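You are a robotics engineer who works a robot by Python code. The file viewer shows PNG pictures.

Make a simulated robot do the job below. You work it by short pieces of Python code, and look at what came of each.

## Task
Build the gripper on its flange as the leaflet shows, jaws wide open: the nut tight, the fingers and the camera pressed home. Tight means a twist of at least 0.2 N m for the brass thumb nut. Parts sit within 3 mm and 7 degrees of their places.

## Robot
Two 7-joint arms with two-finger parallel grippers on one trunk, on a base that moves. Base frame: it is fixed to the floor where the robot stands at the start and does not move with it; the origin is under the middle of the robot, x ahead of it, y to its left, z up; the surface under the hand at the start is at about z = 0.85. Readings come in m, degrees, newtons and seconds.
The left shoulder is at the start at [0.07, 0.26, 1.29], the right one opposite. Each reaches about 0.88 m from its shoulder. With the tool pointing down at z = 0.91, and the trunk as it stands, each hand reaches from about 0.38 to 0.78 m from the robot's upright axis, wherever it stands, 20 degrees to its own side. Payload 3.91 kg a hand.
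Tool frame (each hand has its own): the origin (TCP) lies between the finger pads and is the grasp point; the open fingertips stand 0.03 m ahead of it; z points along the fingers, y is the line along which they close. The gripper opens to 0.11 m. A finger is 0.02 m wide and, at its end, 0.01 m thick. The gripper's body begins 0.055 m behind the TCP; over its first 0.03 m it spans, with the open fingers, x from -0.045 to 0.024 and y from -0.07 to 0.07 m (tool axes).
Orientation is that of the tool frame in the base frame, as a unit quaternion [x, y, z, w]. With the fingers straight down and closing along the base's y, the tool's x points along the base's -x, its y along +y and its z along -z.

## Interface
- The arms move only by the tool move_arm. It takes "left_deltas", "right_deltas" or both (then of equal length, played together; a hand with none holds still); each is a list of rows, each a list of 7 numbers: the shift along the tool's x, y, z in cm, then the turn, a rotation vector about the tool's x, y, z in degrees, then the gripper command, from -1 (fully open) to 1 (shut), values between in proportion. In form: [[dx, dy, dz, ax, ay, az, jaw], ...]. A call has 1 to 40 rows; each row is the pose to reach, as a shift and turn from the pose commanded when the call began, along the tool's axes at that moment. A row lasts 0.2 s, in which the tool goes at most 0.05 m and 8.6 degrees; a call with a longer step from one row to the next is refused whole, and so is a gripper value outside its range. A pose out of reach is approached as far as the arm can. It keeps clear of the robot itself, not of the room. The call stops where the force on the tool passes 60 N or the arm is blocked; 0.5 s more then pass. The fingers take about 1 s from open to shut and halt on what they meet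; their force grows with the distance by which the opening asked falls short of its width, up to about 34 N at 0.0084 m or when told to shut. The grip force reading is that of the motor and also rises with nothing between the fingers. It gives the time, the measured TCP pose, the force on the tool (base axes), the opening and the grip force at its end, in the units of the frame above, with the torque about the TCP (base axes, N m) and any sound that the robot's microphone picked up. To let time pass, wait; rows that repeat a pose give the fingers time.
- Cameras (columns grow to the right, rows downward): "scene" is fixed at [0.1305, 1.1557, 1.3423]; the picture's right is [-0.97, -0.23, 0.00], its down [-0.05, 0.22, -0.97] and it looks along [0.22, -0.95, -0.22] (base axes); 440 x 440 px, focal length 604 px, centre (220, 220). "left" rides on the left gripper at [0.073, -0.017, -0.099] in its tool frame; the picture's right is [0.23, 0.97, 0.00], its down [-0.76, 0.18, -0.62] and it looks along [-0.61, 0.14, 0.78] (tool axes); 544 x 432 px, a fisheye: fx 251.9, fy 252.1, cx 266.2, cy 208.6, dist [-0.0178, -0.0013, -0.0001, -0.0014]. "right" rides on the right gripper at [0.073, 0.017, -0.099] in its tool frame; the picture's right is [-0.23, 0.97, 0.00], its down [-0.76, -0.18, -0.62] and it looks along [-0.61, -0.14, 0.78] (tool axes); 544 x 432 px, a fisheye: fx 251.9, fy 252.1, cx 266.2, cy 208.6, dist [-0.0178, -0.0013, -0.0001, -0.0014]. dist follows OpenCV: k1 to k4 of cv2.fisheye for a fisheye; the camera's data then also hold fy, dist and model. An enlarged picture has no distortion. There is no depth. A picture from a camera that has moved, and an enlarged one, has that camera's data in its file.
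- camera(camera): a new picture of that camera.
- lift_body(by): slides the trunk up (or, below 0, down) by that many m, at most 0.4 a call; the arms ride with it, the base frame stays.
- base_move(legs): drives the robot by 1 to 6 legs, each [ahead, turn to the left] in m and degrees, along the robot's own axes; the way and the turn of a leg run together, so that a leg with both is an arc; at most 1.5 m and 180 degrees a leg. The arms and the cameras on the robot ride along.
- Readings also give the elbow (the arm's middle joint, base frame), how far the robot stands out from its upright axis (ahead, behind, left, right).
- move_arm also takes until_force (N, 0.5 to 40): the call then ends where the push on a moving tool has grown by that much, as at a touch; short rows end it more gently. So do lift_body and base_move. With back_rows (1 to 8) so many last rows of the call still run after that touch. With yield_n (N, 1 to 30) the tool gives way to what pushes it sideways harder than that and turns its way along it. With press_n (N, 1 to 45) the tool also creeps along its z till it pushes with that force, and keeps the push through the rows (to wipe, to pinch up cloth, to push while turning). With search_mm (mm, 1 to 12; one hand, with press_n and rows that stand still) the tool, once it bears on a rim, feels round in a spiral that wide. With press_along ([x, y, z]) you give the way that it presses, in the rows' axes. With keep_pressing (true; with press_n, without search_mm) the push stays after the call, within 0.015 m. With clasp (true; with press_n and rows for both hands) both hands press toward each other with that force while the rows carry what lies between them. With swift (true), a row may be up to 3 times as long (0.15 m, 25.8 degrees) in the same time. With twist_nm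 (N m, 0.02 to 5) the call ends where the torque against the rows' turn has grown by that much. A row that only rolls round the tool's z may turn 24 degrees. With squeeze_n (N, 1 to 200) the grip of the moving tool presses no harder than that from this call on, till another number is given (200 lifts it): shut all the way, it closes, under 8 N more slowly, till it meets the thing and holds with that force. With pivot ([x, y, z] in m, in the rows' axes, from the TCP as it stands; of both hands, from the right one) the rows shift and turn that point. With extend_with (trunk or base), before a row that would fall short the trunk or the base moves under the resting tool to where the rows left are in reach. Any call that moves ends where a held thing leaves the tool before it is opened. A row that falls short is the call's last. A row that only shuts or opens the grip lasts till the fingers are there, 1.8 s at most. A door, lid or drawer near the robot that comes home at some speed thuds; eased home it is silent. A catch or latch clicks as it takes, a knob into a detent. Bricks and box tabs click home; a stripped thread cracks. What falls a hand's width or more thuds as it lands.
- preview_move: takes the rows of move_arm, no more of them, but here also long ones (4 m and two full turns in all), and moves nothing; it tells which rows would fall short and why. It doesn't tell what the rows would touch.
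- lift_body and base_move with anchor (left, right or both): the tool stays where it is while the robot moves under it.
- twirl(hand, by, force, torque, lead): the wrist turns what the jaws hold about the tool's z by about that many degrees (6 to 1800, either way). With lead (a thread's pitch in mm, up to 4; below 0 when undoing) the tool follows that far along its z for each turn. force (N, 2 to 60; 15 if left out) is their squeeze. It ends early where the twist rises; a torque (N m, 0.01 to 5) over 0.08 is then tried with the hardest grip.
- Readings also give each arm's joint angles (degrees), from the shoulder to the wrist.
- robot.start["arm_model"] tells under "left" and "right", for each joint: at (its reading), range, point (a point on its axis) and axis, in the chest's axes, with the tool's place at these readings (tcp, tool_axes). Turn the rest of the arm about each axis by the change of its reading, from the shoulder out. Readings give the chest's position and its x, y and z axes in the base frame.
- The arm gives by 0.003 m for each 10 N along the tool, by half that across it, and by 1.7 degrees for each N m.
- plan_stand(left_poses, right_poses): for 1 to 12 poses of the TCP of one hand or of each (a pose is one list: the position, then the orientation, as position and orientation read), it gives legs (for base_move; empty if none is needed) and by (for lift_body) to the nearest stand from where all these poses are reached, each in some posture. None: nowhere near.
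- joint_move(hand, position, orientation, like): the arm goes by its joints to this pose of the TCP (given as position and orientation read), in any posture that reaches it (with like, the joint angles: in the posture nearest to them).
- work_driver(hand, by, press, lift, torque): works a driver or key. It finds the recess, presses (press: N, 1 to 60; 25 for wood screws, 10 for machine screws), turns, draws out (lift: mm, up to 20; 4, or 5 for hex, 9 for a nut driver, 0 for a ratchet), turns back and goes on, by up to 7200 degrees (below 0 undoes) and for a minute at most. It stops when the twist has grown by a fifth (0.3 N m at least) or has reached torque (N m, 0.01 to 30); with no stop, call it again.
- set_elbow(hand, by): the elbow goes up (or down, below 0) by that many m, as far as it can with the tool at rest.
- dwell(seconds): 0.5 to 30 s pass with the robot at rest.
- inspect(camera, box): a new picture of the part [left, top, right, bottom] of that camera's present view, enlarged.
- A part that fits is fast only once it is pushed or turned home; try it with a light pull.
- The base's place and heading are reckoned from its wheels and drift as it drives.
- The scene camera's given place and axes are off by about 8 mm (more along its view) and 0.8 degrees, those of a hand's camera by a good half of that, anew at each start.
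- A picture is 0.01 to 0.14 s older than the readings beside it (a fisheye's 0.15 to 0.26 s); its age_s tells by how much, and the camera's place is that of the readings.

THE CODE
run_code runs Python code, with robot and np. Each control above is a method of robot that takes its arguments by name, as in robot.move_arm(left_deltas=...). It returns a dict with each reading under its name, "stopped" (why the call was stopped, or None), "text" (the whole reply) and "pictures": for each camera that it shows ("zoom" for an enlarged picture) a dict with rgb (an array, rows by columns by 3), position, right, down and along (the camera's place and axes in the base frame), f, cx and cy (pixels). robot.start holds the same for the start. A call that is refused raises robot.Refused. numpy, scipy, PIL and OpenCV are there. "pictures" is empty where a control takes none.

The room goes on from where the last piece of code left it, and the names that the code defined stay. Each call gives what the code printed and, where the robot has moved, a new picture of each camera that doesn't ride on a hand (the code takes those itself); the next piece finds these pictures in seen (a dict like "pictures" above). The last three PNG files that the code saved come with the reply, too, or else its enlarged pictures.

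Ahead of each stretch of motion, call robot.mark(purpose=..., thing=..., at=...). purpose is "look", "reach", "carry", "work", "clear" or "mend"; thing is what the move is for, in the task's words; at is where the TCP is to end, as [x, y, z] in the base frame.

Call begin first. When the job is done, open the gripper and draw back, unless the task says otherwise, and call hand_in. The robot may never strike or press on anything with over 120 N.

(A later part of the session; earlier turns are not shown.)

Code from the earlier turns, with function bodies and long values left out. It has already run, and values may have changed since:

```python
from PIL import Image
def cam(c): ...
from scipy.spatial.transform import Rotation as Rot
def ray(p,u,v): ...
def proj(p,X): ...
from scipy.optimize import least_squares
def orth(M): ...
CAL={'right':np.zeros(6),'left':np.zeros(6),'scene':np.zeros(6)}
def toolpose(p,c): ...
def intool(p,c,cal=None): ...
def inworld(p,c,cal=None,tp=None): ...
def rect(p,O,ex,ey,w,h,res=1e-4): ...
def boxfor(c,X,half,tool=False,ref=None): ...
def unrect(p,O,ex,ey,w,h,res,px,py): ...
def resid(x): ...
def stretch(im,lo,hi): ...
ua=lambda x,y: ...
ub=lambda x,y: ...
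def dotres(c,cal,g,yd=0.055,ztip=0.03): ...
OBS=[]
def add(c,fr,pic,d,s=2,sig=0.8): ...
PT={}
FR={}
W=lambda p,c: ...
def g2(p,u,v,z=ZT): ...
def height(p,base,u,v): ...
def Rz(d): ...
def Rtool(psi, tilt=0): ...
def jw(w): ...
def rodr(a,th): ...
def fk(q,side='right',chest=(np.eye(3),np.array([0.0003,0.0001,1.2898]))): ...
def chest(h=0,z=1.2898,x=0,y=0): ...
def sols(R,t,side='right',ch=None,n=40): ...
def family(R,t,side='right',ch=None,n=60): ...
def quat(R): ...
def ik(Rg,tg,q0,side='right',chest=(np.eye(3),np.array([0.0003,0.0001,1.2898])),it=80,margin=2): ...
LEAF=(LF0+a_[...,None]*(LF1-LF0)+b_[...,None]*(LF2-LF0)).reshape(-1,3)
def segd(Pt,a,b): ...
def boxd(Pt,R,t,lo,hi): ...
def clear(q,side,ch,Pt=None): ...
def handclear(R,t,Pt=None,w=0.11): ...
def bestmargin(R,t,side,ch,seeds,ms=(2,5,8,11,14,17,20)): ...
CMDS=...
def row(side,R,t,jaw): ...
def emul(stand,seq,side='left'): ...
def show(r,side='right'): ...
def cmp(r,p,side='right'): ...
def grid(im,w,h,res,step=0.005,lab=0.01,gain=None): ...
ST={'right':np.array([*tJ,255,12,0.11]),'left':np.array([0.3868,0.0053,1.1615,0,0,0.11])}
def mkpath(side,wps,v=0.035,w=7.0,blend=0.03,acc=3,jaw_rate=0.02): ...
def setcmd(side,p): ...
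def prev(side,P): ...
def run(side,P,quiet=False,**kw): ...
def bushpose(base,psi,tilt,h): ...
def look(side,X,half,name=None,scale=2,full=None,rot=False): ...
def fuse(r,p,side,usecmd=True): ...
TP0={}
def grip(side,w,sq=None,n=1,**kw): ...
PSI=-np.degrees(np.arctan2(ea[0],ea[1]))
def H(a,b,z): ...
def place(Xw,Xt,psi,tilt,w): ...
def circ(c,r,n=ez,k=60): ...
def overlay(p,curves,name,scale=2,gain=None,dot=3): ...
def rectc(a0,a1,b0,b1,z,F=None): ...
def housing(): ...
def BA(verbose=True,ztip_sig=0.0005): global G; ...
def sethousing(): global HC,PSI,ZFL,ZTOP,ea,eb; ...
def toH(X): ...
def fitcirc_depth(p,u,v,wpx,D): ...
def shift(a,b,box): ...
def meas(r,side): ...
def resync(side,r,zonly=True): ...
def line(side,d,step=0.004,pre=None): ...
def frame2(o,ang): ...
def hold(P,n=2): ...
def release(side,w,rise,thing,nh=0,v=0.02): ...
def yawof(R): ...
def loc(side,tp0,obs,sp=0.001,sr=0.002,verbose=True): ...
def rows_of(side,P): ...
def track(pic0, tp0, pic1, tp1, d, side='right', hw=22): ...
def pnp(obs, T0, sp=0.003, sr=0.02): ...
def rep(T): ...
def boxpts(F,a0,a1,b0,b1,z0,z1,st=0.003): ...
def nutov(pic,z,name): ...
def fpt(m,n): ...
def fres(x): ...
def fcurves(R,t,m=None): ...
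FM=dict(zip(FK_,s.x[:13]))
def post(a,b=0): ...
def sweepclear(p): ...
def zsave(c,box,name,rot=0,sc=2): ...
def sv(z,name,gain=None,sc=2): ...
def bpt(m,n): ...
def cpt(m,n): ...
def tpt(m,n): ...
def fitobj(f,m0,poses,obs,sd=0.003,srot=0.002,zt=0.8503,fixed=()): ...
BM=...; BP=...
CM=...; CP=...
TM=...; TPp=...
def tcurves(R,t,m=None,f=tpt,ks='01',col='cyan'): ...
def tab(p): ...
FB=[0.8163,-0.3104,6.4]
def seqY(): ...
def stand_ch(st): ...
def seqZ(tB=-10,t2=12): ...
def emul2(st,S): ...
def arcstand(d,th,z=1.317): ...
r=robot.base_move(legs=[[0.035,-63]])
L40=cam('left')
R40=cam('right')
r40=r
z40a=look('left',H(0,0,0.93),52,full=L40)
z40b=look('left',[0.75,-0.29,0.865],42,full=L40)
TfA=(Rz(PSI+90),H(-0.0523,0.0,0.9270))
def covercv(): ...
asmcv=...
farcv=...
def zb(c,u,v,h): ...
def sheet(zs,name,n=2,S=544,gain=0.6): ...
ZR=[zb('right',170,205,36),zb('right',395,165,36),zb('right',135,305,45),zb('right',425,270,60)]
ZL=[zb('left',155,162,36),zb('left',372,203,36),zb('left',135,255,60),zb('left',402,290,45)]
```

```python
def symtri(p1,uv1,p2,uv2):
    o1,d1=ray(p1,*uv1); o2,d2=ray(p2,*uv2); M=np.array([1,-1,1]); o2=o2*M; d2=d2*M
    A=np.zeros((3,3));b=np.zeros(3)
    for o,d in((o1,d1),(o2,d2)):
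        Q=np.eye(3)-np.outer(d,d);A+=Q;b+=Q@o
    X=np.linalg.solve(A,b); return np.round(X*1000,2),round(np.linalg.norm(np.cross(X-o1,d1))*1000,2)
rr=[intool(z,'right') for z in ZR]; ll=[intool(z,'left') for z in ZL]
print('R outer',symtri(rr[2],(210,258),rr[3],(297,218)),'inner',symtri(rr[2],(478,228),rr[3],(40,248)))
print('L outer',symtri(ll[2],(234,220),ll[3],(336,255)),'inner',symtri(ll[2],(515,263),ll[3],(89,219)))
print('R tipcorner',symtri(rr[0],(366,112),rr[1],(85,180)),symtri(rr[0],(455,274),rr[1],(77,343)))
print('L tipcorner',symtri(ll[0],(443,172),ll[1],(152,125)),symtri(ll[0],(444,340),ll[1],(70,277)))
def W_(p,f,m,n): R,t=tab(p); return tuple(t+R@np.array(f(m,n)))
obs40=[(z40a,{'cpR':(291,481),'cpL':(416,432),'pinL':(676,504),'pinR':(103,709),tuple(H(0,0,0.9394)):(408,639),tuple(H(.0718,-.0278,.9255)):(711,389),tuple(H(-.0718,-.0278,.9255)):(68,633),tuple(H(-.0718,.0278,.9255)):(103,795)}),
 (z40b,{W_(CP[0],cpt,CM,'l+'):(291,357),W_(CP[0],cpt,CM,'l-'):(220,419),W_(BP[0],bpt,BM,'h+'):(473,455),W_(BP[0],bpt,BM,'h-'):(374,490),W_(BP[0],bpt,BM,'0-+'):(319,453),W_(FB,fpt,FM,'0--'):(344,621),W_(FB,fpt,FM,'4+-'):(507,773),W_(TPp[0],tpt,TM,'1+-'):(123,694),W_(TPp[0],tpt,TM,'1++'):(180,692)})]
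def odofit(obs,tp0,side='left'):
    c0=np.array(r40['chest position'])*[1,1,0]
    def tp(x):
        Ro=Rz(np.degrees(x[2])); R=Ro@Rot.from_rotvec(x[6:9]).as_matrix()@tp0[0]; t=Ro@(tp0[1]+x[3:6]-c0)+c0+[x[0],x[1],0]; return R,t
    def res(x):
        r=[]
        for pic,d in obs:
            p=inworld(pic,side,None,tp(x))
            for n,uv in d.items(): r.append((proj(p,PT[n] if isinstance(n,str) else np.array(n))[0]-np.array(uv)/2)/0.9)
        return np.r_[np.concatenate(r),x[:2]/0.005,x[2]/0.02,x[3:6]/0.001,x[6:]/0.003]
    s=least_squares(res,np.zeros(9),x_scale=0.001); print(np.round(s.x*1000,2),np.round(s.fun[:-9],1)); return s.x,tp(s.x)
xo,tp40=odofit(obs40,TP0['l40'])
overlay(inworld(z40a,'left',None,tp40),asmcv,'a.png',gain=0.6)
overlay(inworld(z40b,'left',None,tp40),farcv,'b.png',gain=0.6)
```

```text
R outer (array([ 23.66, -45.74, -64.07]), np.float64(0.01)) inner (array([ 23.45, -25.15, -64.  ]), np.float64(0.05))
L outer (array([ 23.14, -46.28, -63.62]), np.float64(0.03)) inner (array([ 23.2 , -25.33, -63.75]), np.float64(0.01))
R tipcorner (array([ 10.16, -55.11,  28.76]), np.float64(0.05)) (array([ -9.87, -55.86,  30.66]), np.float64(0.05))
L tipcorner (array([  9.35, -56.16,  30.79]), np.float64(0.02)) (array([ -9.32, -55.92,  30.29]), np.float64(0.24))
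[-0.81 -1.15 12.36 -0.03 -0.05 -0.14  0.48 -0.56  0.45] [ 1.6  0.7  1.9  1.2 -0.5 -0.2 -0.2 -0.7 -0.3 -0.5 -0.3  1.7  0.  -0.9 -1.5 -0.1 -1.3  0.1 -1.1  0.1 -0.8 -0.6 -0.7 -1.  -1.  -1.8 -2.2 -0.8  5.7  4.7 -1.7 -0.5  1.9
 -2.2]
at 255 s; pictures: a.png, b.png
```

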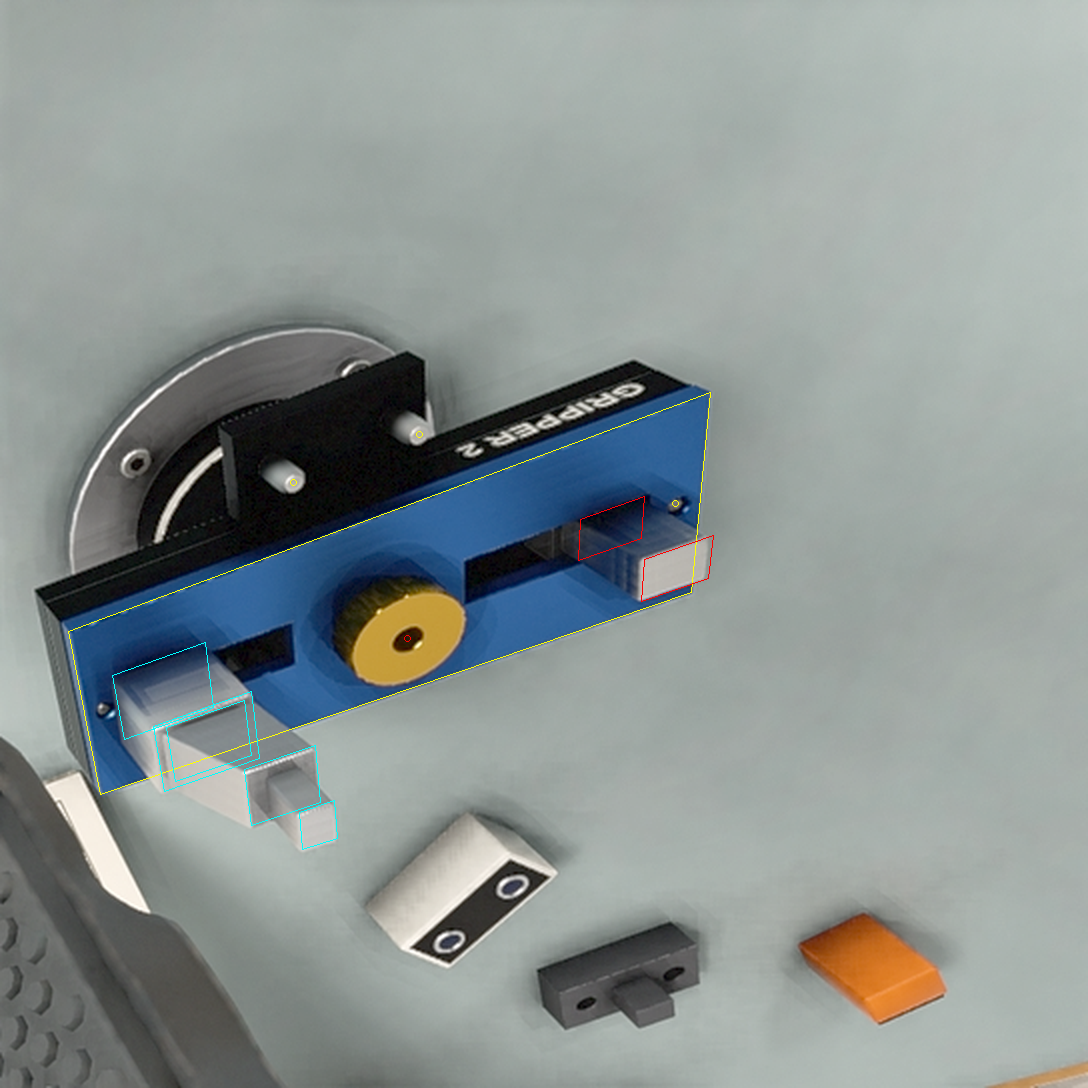

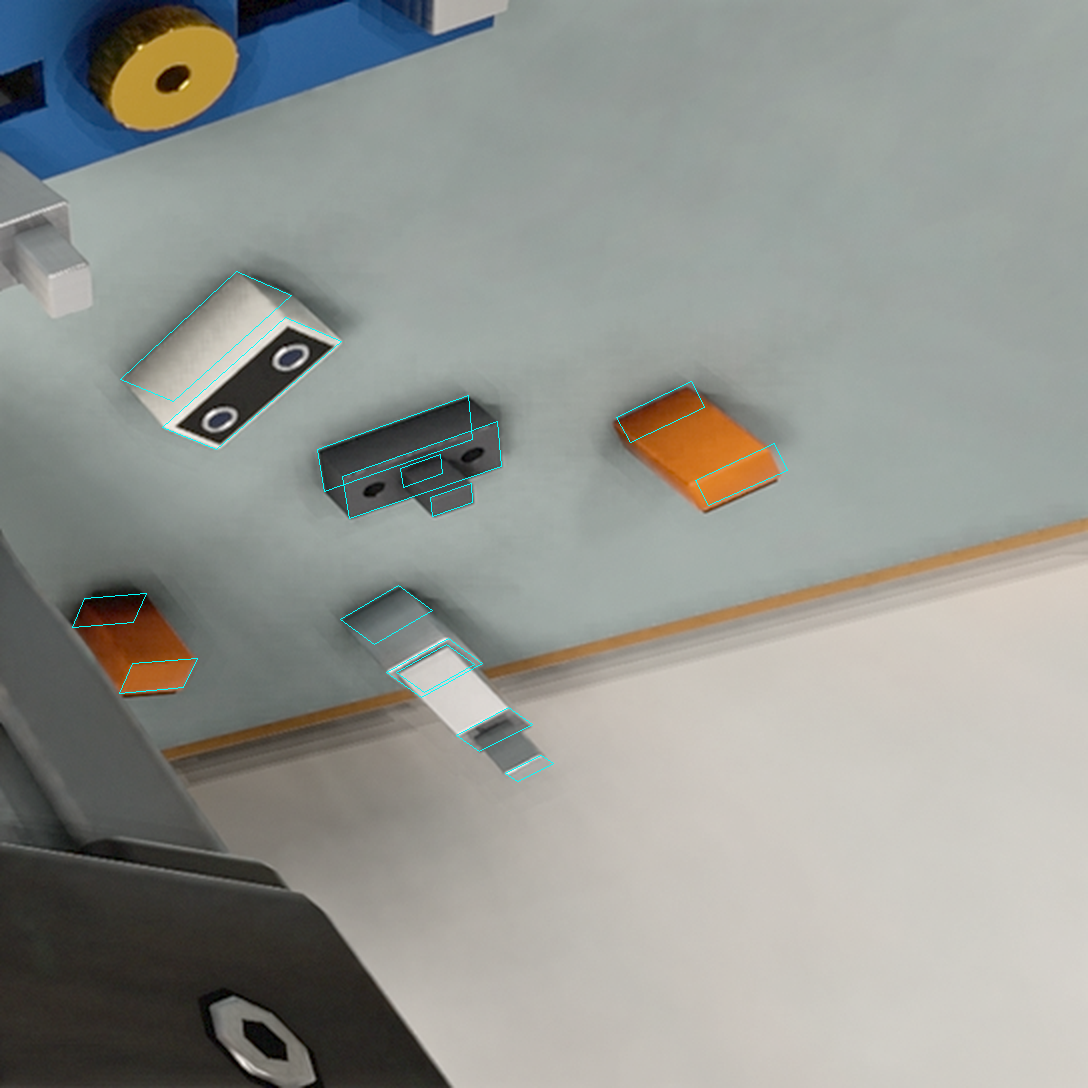

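```python
obs40[1][1].pop(W_(FB,fpt,FM,'4+-'))
xo,tp40=odofit(obs40,TP0['l40'])
C0=np.array(r40['chest position'])*[1,1,0]
ODO=np.array(xo[:3])
def odo(R,t):
    Ro=Rz(np.degrees(ODO[2])); return Ro@R, Ro@(np.array(t)-C0)+C0+[ODO[0],ODO[1],0]
toolpose0=toolpose
def toolpose(p,c): return odo(*toolpose0(p,c))
def chof(r): return odo(orth(np.array(r['chest axes']).T),np.array(r['chest position']))
def readpose(r,side): return odo(Rot.from_quat(r[side+'_orientation']).as_matrix(),r[side+'_position'])
def meas(r,side):
    Rf,tf,_,_=fk(r[side+'_joint angles'],side,chof(r)); return (2*tf+readpose(r,side)[1])/3
def fuse(r,p,side,usecmd=False):
    Rp,tp=toolpose(p,side); Rf,tf,_,_=fk(r[side+'_joint angles'],side,chof(r)); Rr,tr=readpose(r,side)
    return orth(Rp+Rf+Rr),np.average([tp,tf,tr],0,[1/0.6**2,1/0.4**2,1/0.55**2])
def cmp(r,p,side='left'):
    Rp,tp=toolpose(p,side); C=CMDS[side]; Rf,tf,_,_=fk(r[side+'_joint angles'],side,chof(r)); Rr,tr=readpose(r,side)
    for n,R,t in(('read',Rr,tr),('pic',Rp,tp),('fk',Rf,tf)):
        print(n,'dt mm',np.round((np.array(t)-C['t'])*1000,2),'dR deg',np.round(np.degrees(Rot.from_matrix(R@C['R'].T).as_rotvec()),2))
Rl,tl=fuse(r,L40,'left'); setcmd('left',np.r_[tl,yawof(Rl)-360,0,0.11]); print(ST['left']); cmp(r,L40)
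Rr_,tr_=fuse(r,R40,'right'); setcmd('right',np.r_[tr_,yawof(Rr_),0,0.11])
# grasp pose for finger B
TILTB=-10
XB=np.array([0,0,0.0405])   # foot in the tool frame
Rb=Rtool(186.4,TILTB); 
# foot centre so that the pads' middle line passes the base block at 20 mm height
gB=np.r_[FB[:2],0.8503]+[0,0,0.020]-Rb@np.array([0,0,0.0215]); print(gB, Rb[:,2])
tipsz=[ (gB+Rb@np.array([s*0.01,0,0.03]))[2]-0.8503 for s in(-1,1)]; print(tipsz)
preB=gB-Rb[:,2]*0.075
wps=[[0.50,-0.235,1.12,50,0,0.08],[0.72,-0.27,1.04,160,-8,0.06],np.r_[preB,186.4,TILTB,0.05]]
P=mkpath('left',wps,v=0.04,w=8,blend=0.08); print(len(P),prev('left',P))
FA=np.array([H(-0.0523+x,y,z) for x in(-.012,0,.012) for y in(-.01,.01) for z in(.95,.97,.993)])
FBc=np.array([np.r_[FB[:2],z]+[x,y,0] for x in(-.012,0,.014) for y in(-.01,.01) for z in(.87,.89,.916)])
for p_ in P: print(np.round(p_,3),[round(handclear(Rtool(p_[3],p_[4]),p_[:3],c,p_[5]),3) for c in (LEAF,FA,FBc)])
```

```text
[ 0.32 -1.04 11.55  0.01 -0.04 -0.39  1.93  1.17  0.29] [ 1.3  0.4  1.6  0.8 -0.3 -0.5 -0.5 -0.6 -0.4 -0.7 -0.3  1.2 -0.4 -0.9 -1.7  0.2 -0.6  0.6 -0.5  0.7  0.3  0.   0.4 -0.3 -0.1 -1.  -1.   0.2 -0.8  0.6  3.  -1.1]
[  0.2112  -0.3602   1.162  -62.8984   0.       0.11  ]
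read dt mm [-0.31 -0.35 -0.39] dR deg [0.   0.   0.12]
pic dt mm [-0.05 -0.71 -1.43] dR deg [-0.   -0.07 -0.02]
fk dt mm [0.19 0.5  0.84] dR deg [ 0.02  0.   -0.1 ]
[ 0.8126 -0.3108  0.8915] [ 0.1726  0.0194 -0.9848]
[np.float64(0.009892652322726958), np.float64(0.01336561587606555)]
34 every row is in reach
[  0.218  -0.357   1.161 -60.275   0.      0.109] [np.float64(0.325), np.float64(0.196), np.float64(0.559)]
[  0.231  -0.351   1.159 -55.027   0.      0.108] [np.float64(0.32), np.float64(0.188), np.float64(0.549)]
[  0.251  -0.343   1.156 -47.156   0.      0.106] [np.float64(0.313), np.float64(0.177), np.float64(0.534)]
[  0.272  -0.334   1.153 -39.284   0.      0.104] [np.float64(0.306), np.float64(0.169), np.float64(0.521)]
[  0.292  -0.325   1.15  -31.413   0.      0.102] [np.float64(0.3), np.float64(0.163), np.float64(0.509)]
[  0.312  -0.317   1.147 -23.541   0.      0.1  ] [np.float64(0.293), np.float64(0.158), np.float64(0.498)]
[  0.332  -0.308   1.144 -15.67    0.      0.097] [np.float64(0.273), np.float64(0.148), np.float64(0.488)]
[ 0.352 -0.299  1.141 -7.799  0.     0.095] [np.float64(0.251), np.float64(0.136), np.float64(0.478)]
[ 0.372 -0.29   1.139  0.073  0.     0.093] [np.float64(0.23), np.float64(0.124), np.float64(0.462)]
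[ 0.392 -0.282  1.136  7.944  0.     0.091] [np.float64(0.209), np.float64(0.114), np.float64(0.435)]
[ 0.413 -0.273  1.133 15.816  0.     0.089] [np.float64(0.19), np.float64(0.11), np.float64(0.408)]
[ 0.433 -0.264  1.13  23.687 -0.004  0.087] [np.float64(0.174), np.float64(0.107), np.float64(0.382)]
[ 0.452 -0.257  1.126 31.558 -0.079  0.085] [np.float64(0.162), np.float64(0.104), np.float64(0.358)]
[ 0.471 -0.252  1.123 39.428 -0.244  0.083] [np.float64(0.154), np.float64(0.106), np.float64(0.335)]
[ 0.489 -0.248  1.119 47.295 -0.488  0.081] [np.float64(0.145), np.float64(0.11), np.float64(0.315)]
[ 0.507 -0.245  1.114 55.16  -0.804  0.08 ] [np.float64(0.139), np.float64(0.114), np.float64(0.296)]
[ 0.524 -0.244  1.109 63.023 -1.184  0.078] [np.float64(0.136), np.float64(0.115), np.float64(0.279)]
[ 0.541 -0.244  1.104 70.882 -1.624  0.076] [np.float64(0.137), np.float64(0.112), np.float64(0.263)]
[ 0.557 -0.245  1.099 78.738 -2.118  0.075] [np.float64(0.137), np.float64(0.107), np.float64(0.249)]
[ 0.573 -0.247  1.093 86.59  -2.662  0.073] [np.float64(0.116), np.float64(0.106), np.float64(0.232)]
[ 0.589 -0.249  1.088 94.441 -3.232  0.072] [np.float64(0.1), np.float64(0.11), np.float64(0.217)]
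[  0.605  -0.252   1.082 102.292  -3.803   0.07 ] [np.float64(0.093), np.float64(0.119), np.float64(0.203)]
[  0.62   -0.254   1.076 110.142  -4.374   0.069] [np.float64(0.085), np.float64(0.13), np.float64(0.19)]
[  0.636  -0.257   1.071 117.993  -4.945   0.068] [np.float64(0.072), np.float64(0.141), np.float64(0.179)]
[  0.652  -0.259   1.065 125.844  -5.516   0.066] [np.float64(0.069), np.float64(0.155), np.float64(0.168)]
[  0.668  -0.262   1.058 133.694  -6.088   0.065] [np.float64(0.079), np.float64(0.17), np.float64(0.158)]
[  0.684  -0.265   1.051 141.545  -6.661   0.063] [np.float64(0.084), np.float64(0.177), np.float64(0.147)]
[  0.701  -0.27    1.043 149.395  -7.236   0.061] [np.float64(0.083), np.float64(0.189), np.float64(0.133)]
[  0.719  -0.275   1.033 157.245  -7.813   0.06 ] [np.float64(0.087), np.float64(0.204), np.float64(0.115)]
[  0.738  -0.281   1.021 165.095  -8.393   0.058] [np.float64(0.082), np.float64(0.225), np.float64(0.093)]
[  0.759  -0.291   1.003 172.945  -8.981   0.055] [np.float64(0.073), np.float64(0.25), np.float64(0.067)]
[  0.779  -0.301   0.984 179.672  -9.49    0.053] [np.float64(0.076), np.float64(0.27), np.float64(0.042)]
[  0.793  -0.309   0.972 184.157  -9.83    0.051] [np.float64(0.089), np.float64(0.28), np.float64(0.027)]
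[  0.8    -0.312   0.965 186.4   -10.      0.05 ] [np.float64(0.098), np.float64(0.284), np.float64(0.019)]
at 255 s; pictures: scene
```

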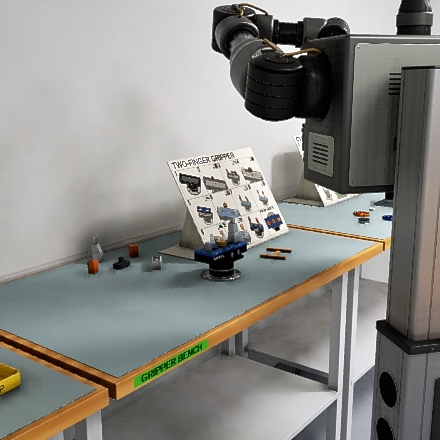

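```python
def handclear(R,t,Pt=None,w=0.11):
    Pt=LEAF if Pt is None else Pt
    return min(boxd(Pt,R,t,[-0.047,-0.075,-0.125],[0.026,0.075,-0.055]),boxd(Pt,R,t,[0.0,-0.04,-0.16],[0.105,0.02,-0.075]),boxd(Pt,R,t,[-0.012,-w/2-0.02,-0.055],[0.012,w/2+0.02,0.03]))
def chk(P,clouds,verbose=False):
    out=np.array([[handclear(Rtool(p_[3],p_[4]),p_[:3],c,p_[5]) for c in clouds] for p_ in P])
    if verbose:
        for p_,o in zip(P,out): print(np.round(p_,3),np.round(o,3))
    return np.round(out.min(0),3)
wps=[[0.50,-0.22,1.12,50,0,0.08],[0.72,-0.255,1.04,160,-8,0.06],np.r_[preB,186.4,TILTB,0.05]]
P=mkpath('left',wps,v=0.04,w=8.2,blend=0.08); c=chk(P,[LEAF,FA,FBc]); pv=prev('left',P); print(len(P),c,pv)
if c[0]>0.05 and pv.startswith('every'):
    robot.mark(purpose='reach',thing='finger',at=[float(x) for x in gB])
    r=run('left',hold(P,3))
    L41=cam('left'); cmp(r,L41); TP0['l41']=fuse(r,L41,'left')
    z41=look('left',np.r_[FB[:2],0.885],62,full=L41); zs41=look('scene',np.r_[FB[:2],0.915],37)
    overlay(inworld(z41,'left',None,TP0['l41']),fcurves(*tab(FB)),'a.png'); sv(zs41,'b.png'); sv(L41,'c.png')
```

```text
33 [0.078 0.106 0.019] every row is in reach
stopped: None | clock 262.9
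  position [0.7942, -0.3214, 0.9654];  orientation [0.995, 0.05, 0.089, -0.007];  contact_force [0.6, -0.4, 0.4];  ft_torque [0.04, 0.0, 0.02];  gripper_width 0.0502;  finger_force 0.1;  joint angles [92.5, 40.5, -125.1, 52.4, -62.8, 11.1, -4.2];
  chest [0.0299, -0.0179, 1.3162]
  extra {'left_mean force': [0.31, 0.38, -0.23], 'right_mean force': [0.16, 0.16, 0.2], "left joints allow a turn about the tool's z of": [180.0, -200.0]}
read dt mm [-1.66 -1.33  0.07] dR deg [ 0.31 -0.2   0.04]
pic dt mm [ 0.55 -0.49 -1.14] dR deg [ 0.11 -0.15  0.04]
fk dt mm [-0.09 -0.8   1.65] dR deg [ 0.14 -0.15 -0.  ]
at 263 s; pictures: scene, a.png, b.png, c.png
```

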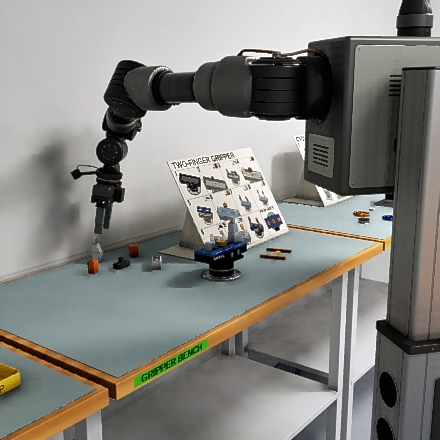

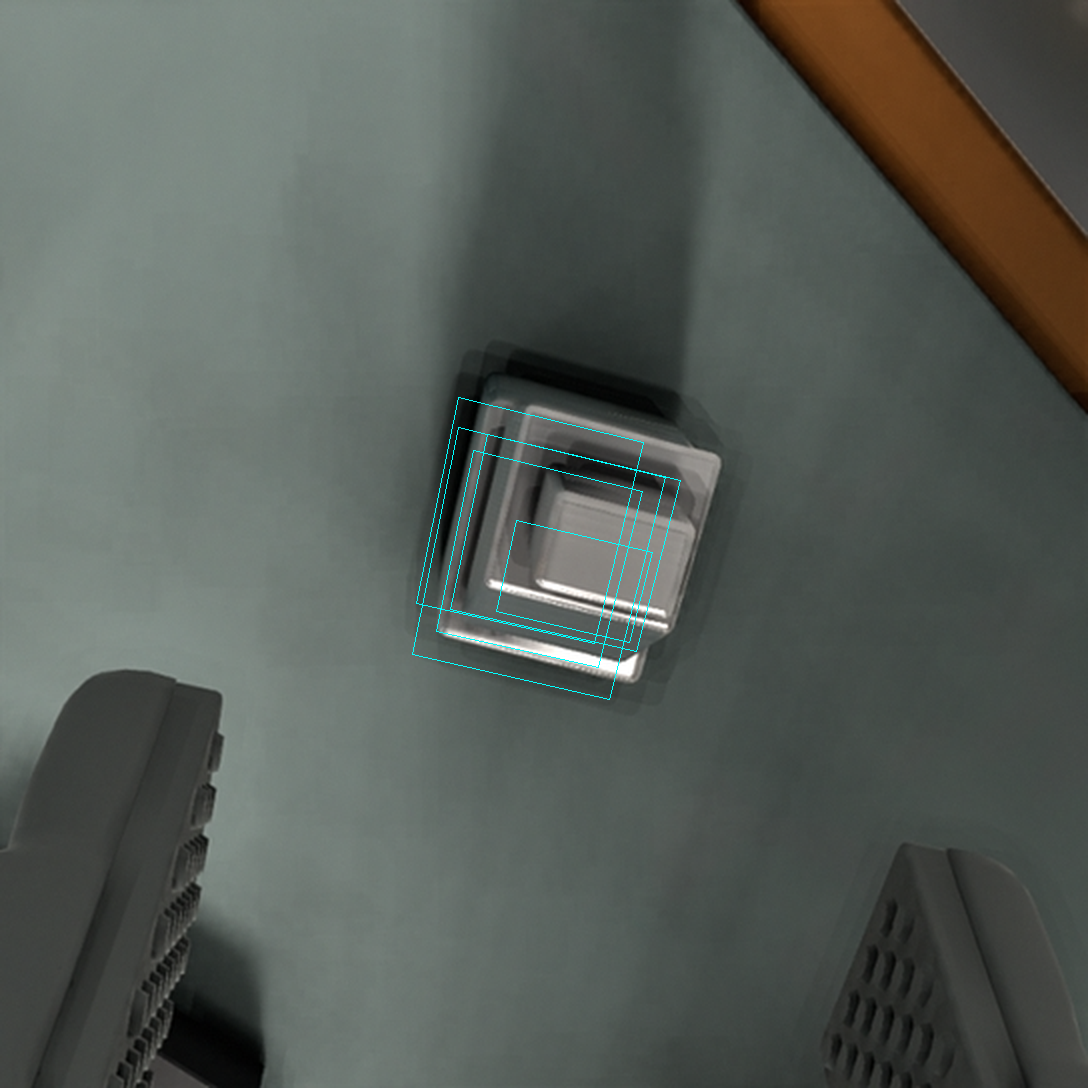

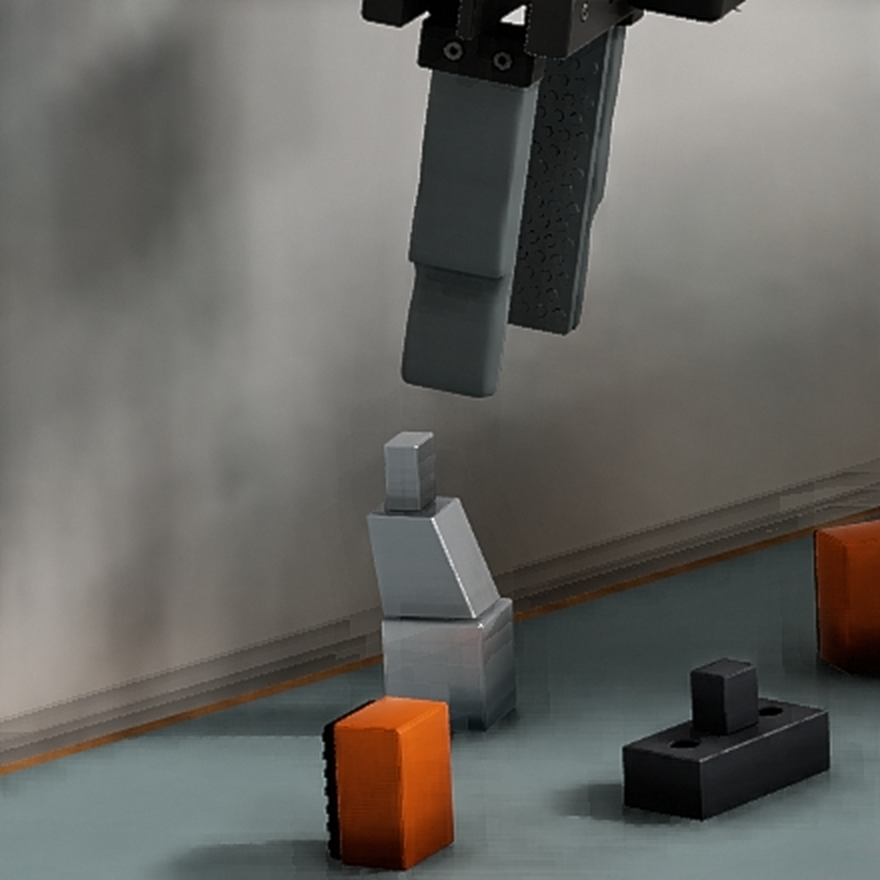

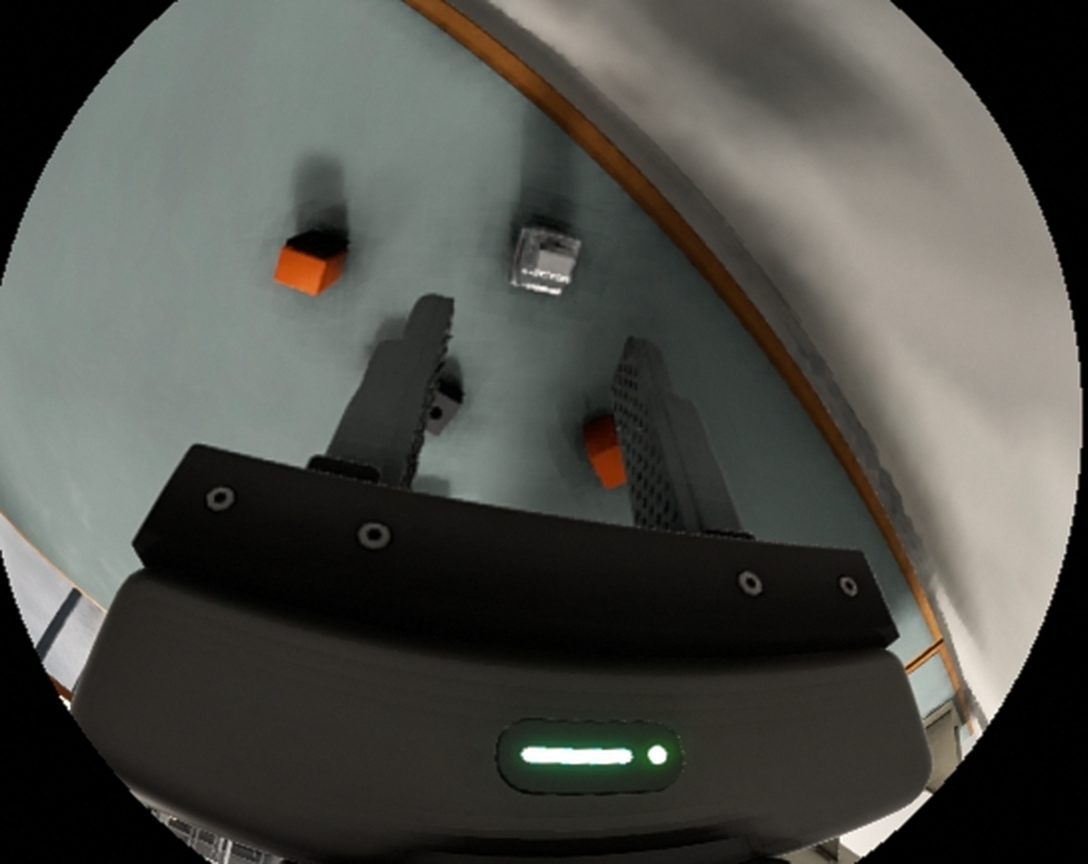

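```python
ptsB={'3++':(526,404),'3+-':(723,455),'3-+':(484,587),'3--':(669,633),'4++':(555,489),'4+-':(697,521),'4-+':(533,587),'4--':(668,620),'1-+':(438,636),'1--':(638,684),'0++':(488,372)}
o41=[(z41,{W_(FB,fpt,FM,n):uv for n,uv in ptsB.items()})]
tp41=loc('left',TP0['l41'],o41,sp=0.003,sr=0.003)
print(tp41[1]-TP0['l41'][1])
def handcv(tp,w):
    C=[]
    for s in(-1,1):
        C.append((np.array([[-.01,s*w/2,-.05],[-.01,s*w/2,.03],[.01,s*w/2,.03],[.01,s*w/2,-.05]])@tp[0].T+tp[1],'red'))
    return C
overlay(inworld(zs41,'scene'),fcurves(*tab(FB))+handcv(tp41,0.0502)+[(c,'yellow') for c,_ in handcv(TP0['l41'],0.0502)],'b.png',gain=0.7)
overlay(inworld(z41,'left',None,tp41),fcurves(*tab(FB))+handcv(tp41,0.0502),'a.png',gain=0.7)
z41b=look('left',np.r_[TPp[1][:2],0.865],32,full=L41); overlay(inworld(z41b,'left',None,tp41),tcurves(*tab(TPp[1])),'c.png',gain=0.6)
```

```text
loc corr [-3.7   1.54 -4.25  1.72 -0.69  5.31] res [-1.5  0.3 -1.2 -0.6 -0.6 -0.6  2.2 -1.1  0.1  0.9 -0.8  2.3 -0.1 -0.6  1.4 -0.8  0.4 -0.1  1.5 -0.7 -1.3  0.7]
[-0.0037  0.0015 -0.0042]
at 263 s; pictures: b.png, a.png, c.png
```

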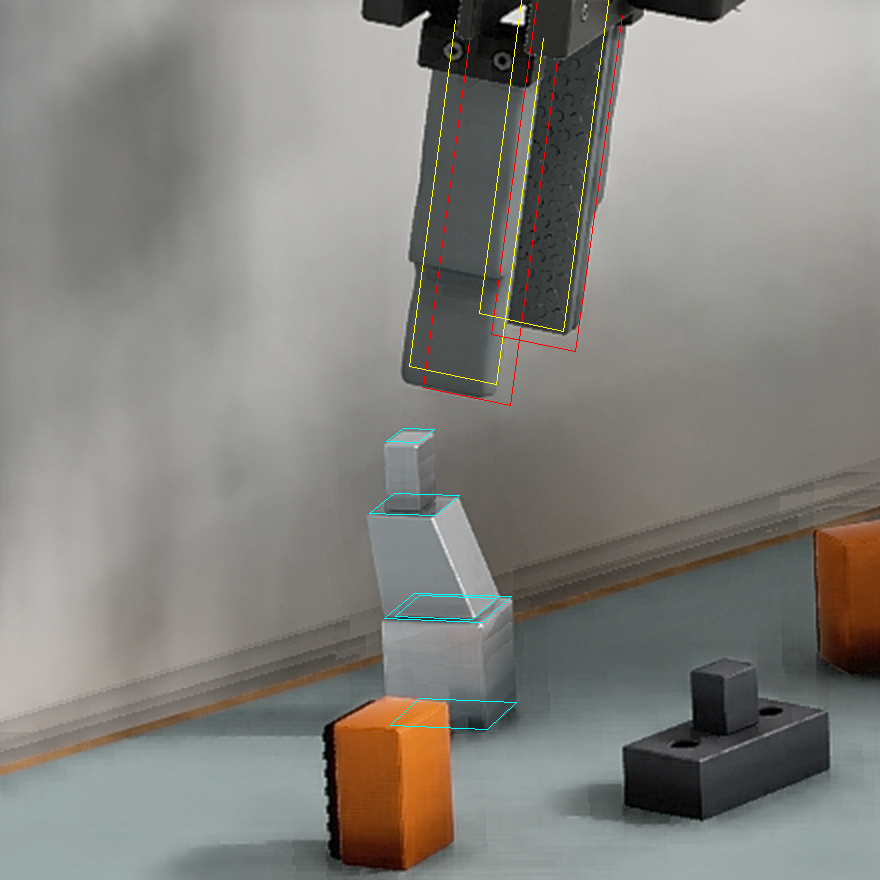

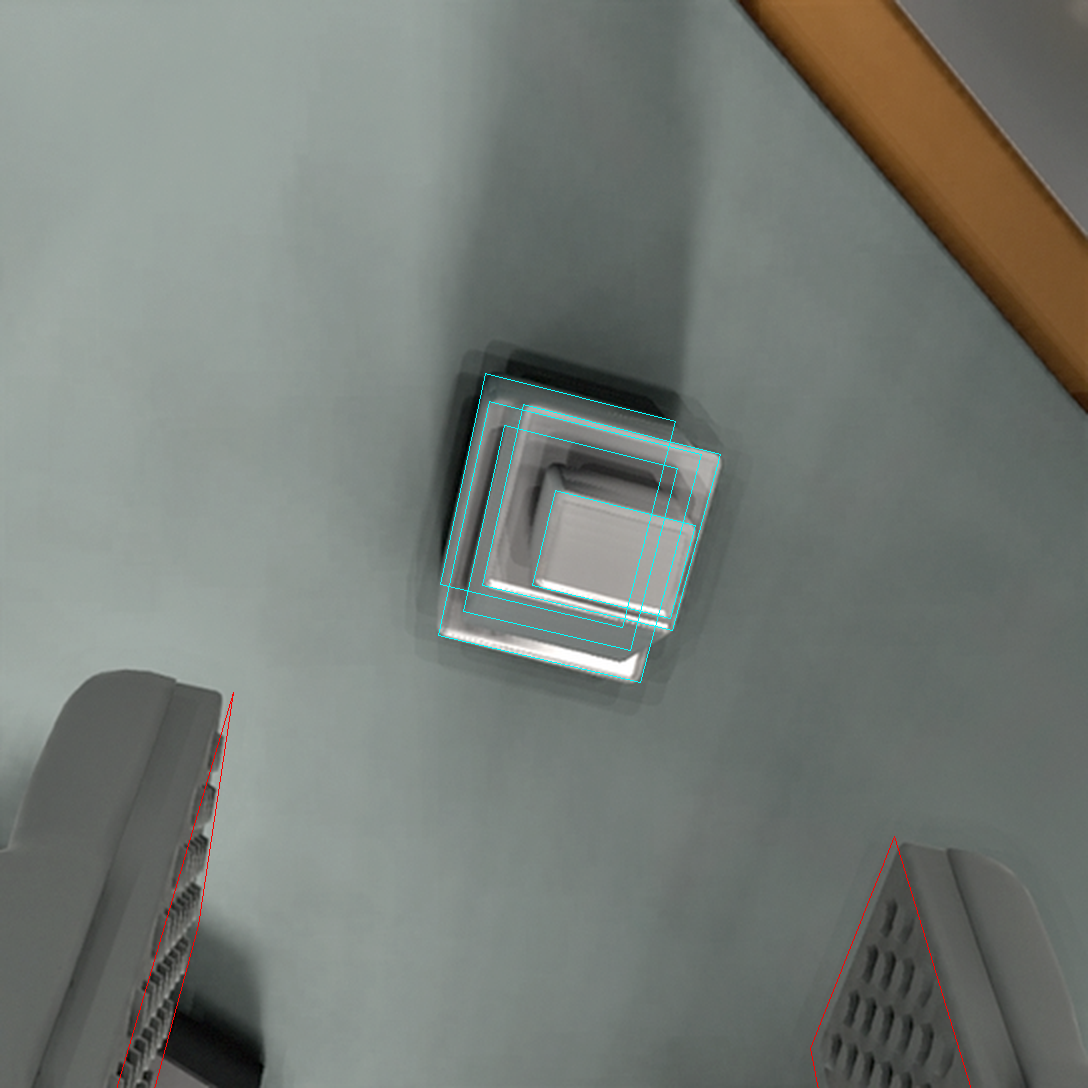

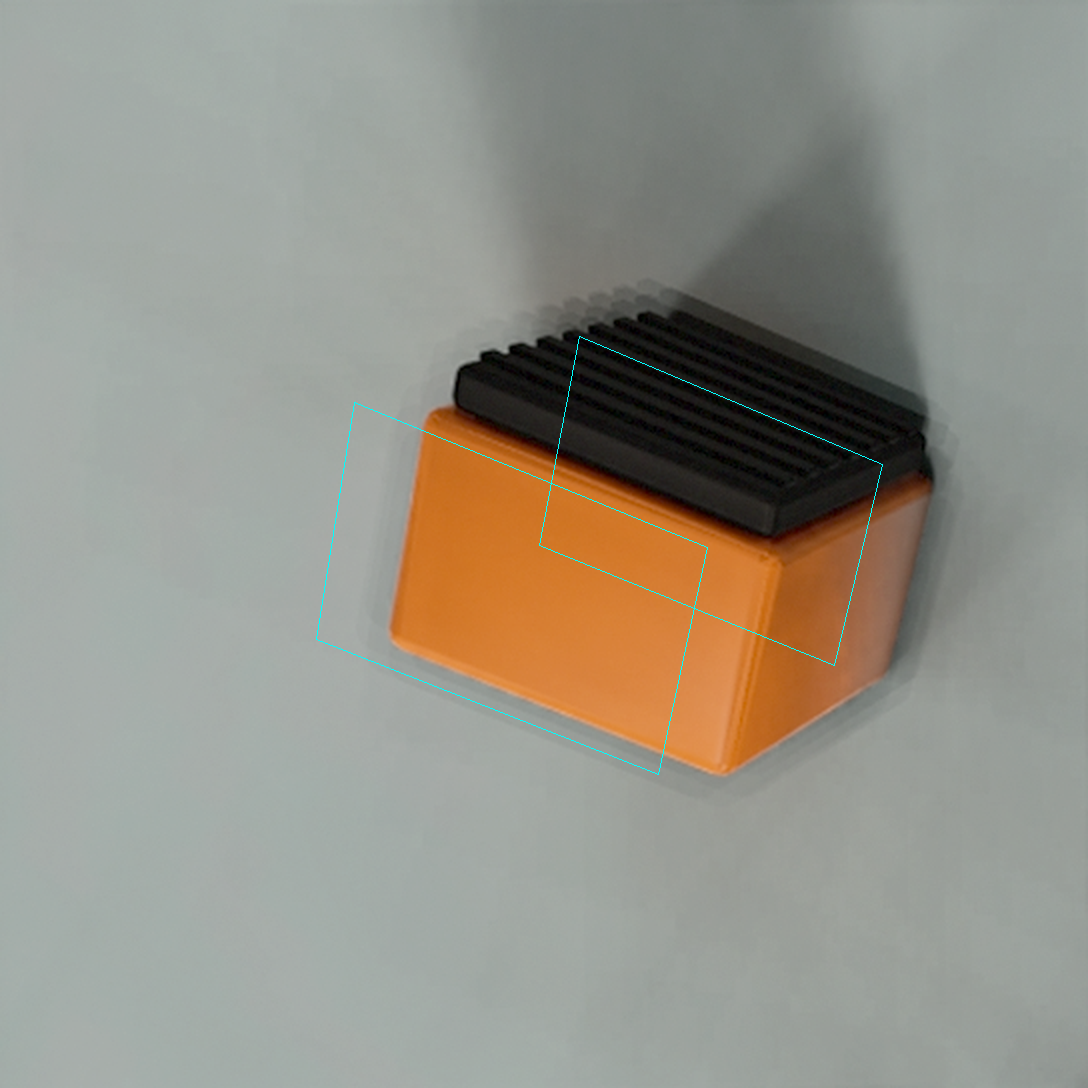

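```python
def loc(side,tp0,obs,sp=0.001,sr=0.002,verbose=True,sz=None,scene=None,syaw=None,sig=0.9):
    def tp(x): return (Rot.from_rotvec(x[3:]).as_matrix()@tp0[0],tp0[1]+x[:3])
    def res(x):
        r=[]; T=tp(x)
        for pic,d in obs:
            p=inworld(pic,side,None,T)
            for n,uv in d.items(): r.append((proj(p,PT[n] if isinstance(n,str) else np.array(n))[0]-np.array(uv)/2)/sig)
        for pic,L in (scene or []):
            p=inworld(pic,'scene')
            for Xt,uv in L: r.append((proj(p,T[1]+T[0]@np.array(Xt))[0]-np.array(uv)/2)/0.9)
        return np.r_[np.concatenate(r),x[:3]/[sp,sp,sz or sp],x[3:]/[sr,sr,syaw or sr]]
    s=least_squares(res,np.zeros(6),x_scale=0.001)
    if verbose: print('loc corr',np.round(s.x*1000,2),'res',np.round(s.fun[:-6],1))
    return tp(s.x)
tp41=loc('left',TP0['l41'],o41,sp=0.003,sr=0.003,sz=0.0005,syaw=0.02,sig=1.5)
overlay(inworld(zs41,'scene'),fcurves(*tab(FB))+handcv(tp41,0.0522),'b.png',gain=0.7)
overlay(inworld(z41,'left',None,tp41),fcurves(*tab(FB))+handcv(tp41,0.0502),'a.png',gain=0.7)
z41c=look('left',np.r_[BP[0][:2],0.865],40,full=L41); overlay(inworld(z41c,'left',None,tp41),tcurves(*tab(BP[0]),BM,bpt,'0123'),'c.png',gain=0.6)
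```

```text
loc corr [-3.13  1.84 -0.59  0.34 -0.47 14.46] res [-0.   0.9 -1.4  0.7  0.2 -1.   0.5 -1.   0.6  0.9 -1.1  1.8  0.4 -0.9  0.2 -0.8  0.6 -1.1 -0.  -1.1 -0.1  1. ]
at 263 s; pictures: b.png, a.png, c.png
```

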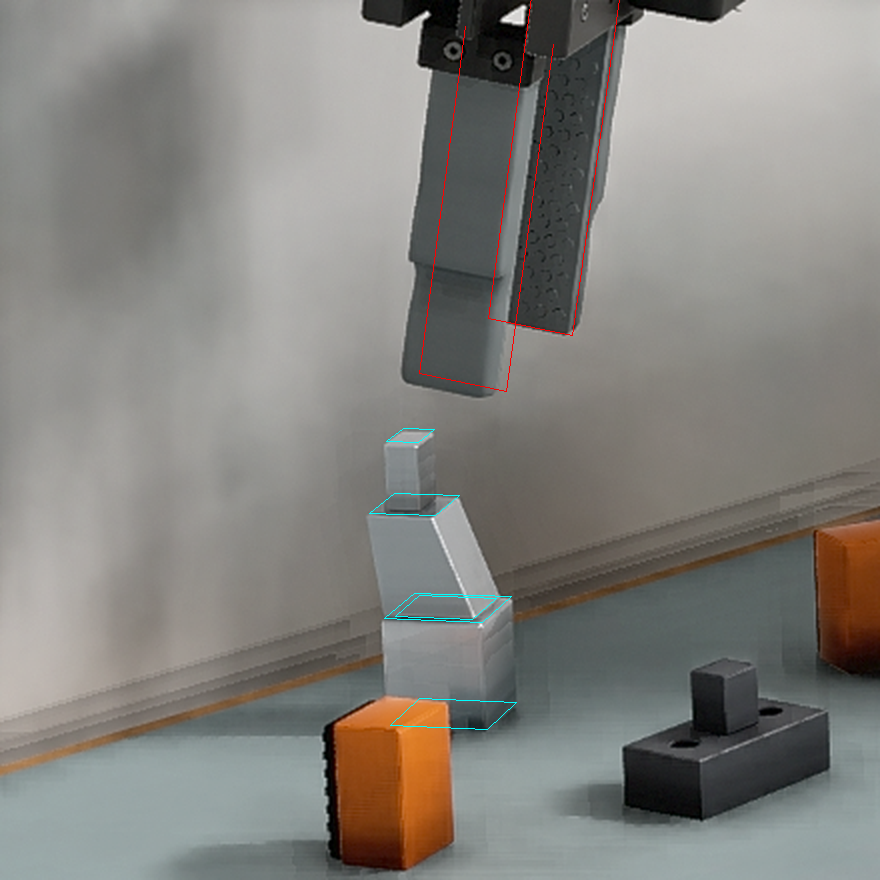

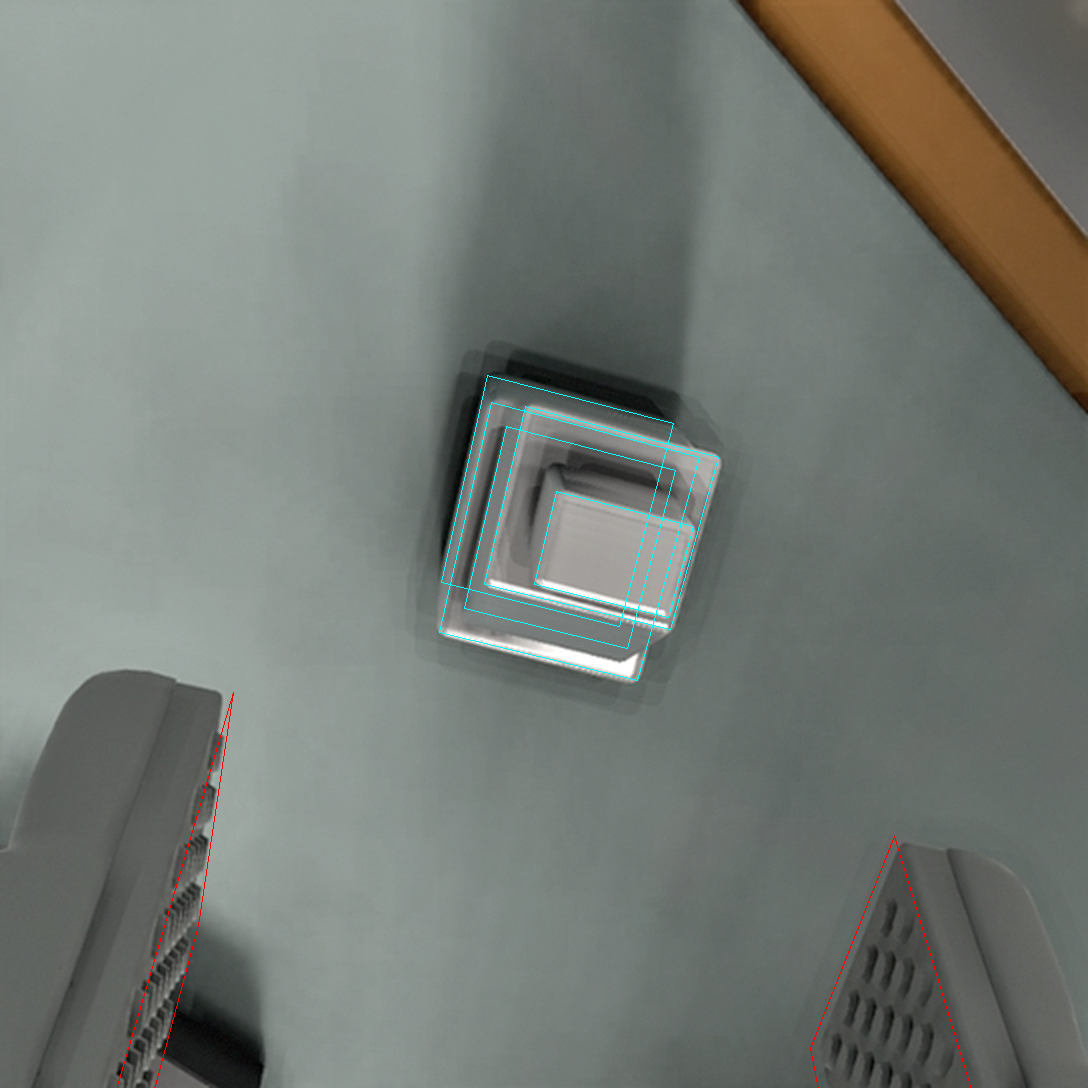

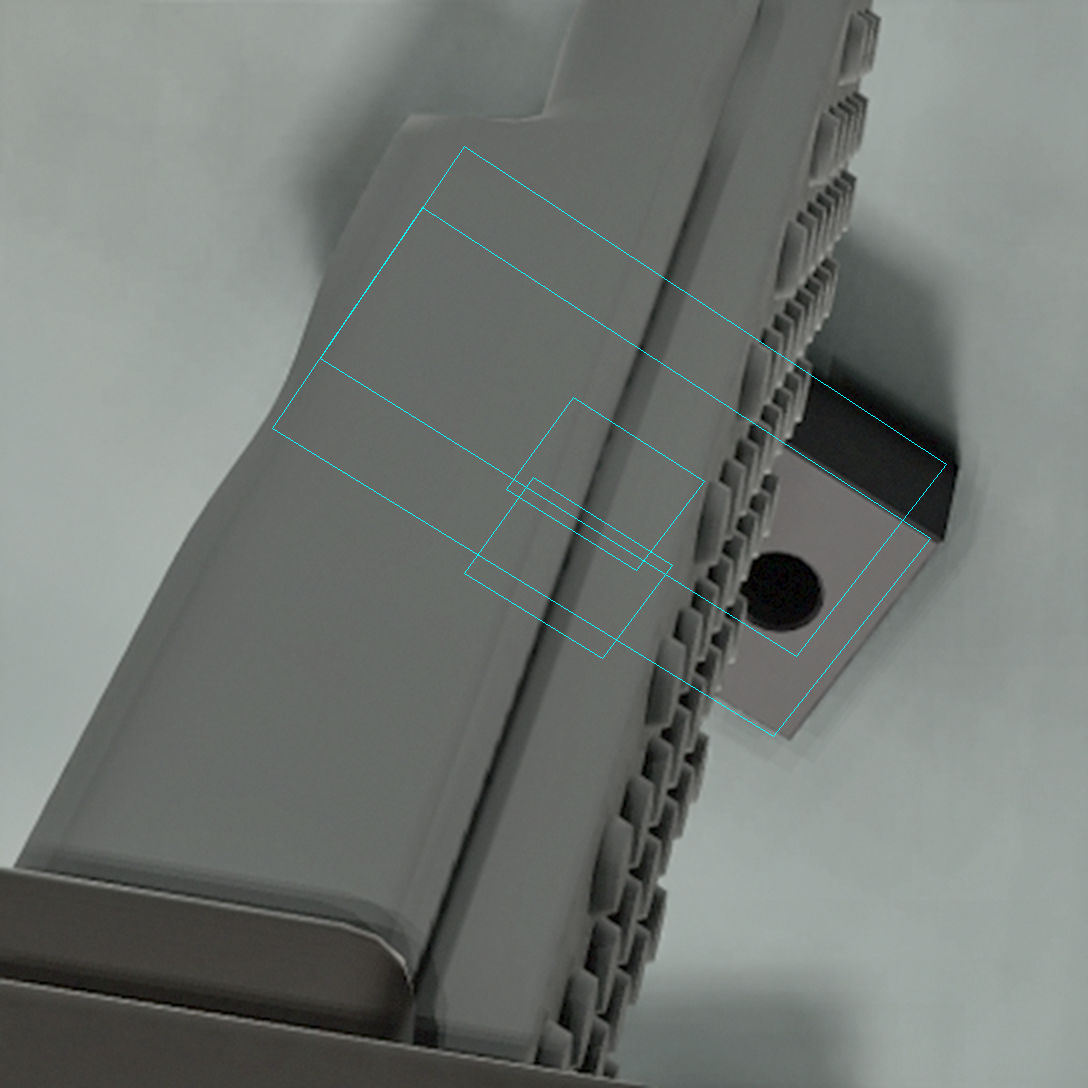

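```python
def corr(side,tp):
    # offset to add to wanted true poses to get commands
    s=ST[side]; dpsi=(yawof(tp[0])-s[3]+180)%360-180
    return np.r_[s[:3]-tp[1],-dpsi,0,0]
cB=corr('left',tp41); print(cB)
g=np.r_[gB,186.4,TILTB,0.036]+cB
mid=g.copy(); mid[:3]-=Rb[:,2]*0.05; mid[5]=0.044
P=mkpath('left',[mid,g],v=0.016,blend=0.015,acc=2); print(len(P),prev('left',P))
r=run('left',hold(P,2))
L42=cam('left'); cmp(r,L42); TP0['l42']=fuse(r,L42,'left')
z42=look('left',np.r_[FB[:2],0.885],70,full=L42); zs42=look('scene',np.r_[FB[:2],0.885],30)
tp42=(Rz(-cB[3])@CMDS['left']['R'],CMDS['left']['t']-cB[:3])
overlay(inworld(z42,'left',None,tp42),fcurves(*tab(FB)),'a.png',gain=0.7); overlay(inworld(zs42,'scene'),handcv(tp42,0.038),'b.png',gain=0.7)
```

```text
[ 0.0035 -0.001  -0.     -0.821   0.      0.    ]
6 every row is in reach
stopped: None | clock 265.2
  position [0.8119, -0.3185, 0.8912];  orientation [0.995, 0.042, 0.085, -0.003];  contact_force [0.3, -0.1, 0.0];  ft_torque [0.02, -0.04, -0.01];  gripper_width 0.0368;  finger_force 0.1;  joint angles [79.0, 33.4, -123.6, 31.0, -56.2, 17.7, -12.4];
  chest [0.0288, -0.0182, 1.3204]
  extra {'left_mean force': [0.36, 0.05, -0.15], 'right_mean force': [-0.01, 0.11, -0.05], "left joints allow a turn about the tool's z of": [170.0, -200.0]}
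read dt mm [-0.44  1.29 -0.27] dR deg [-0.09  0.23 -0.09]
pic dt mm [-1.06  1.23 -2.06] dR deg [-0.12  0.1  -0.08]
fk dt mm [-1.01 -0.8   0.21] dR deg [-0.16  0.13 -0.02]
at 265 s; pictures: scene, a.png, b.png
```

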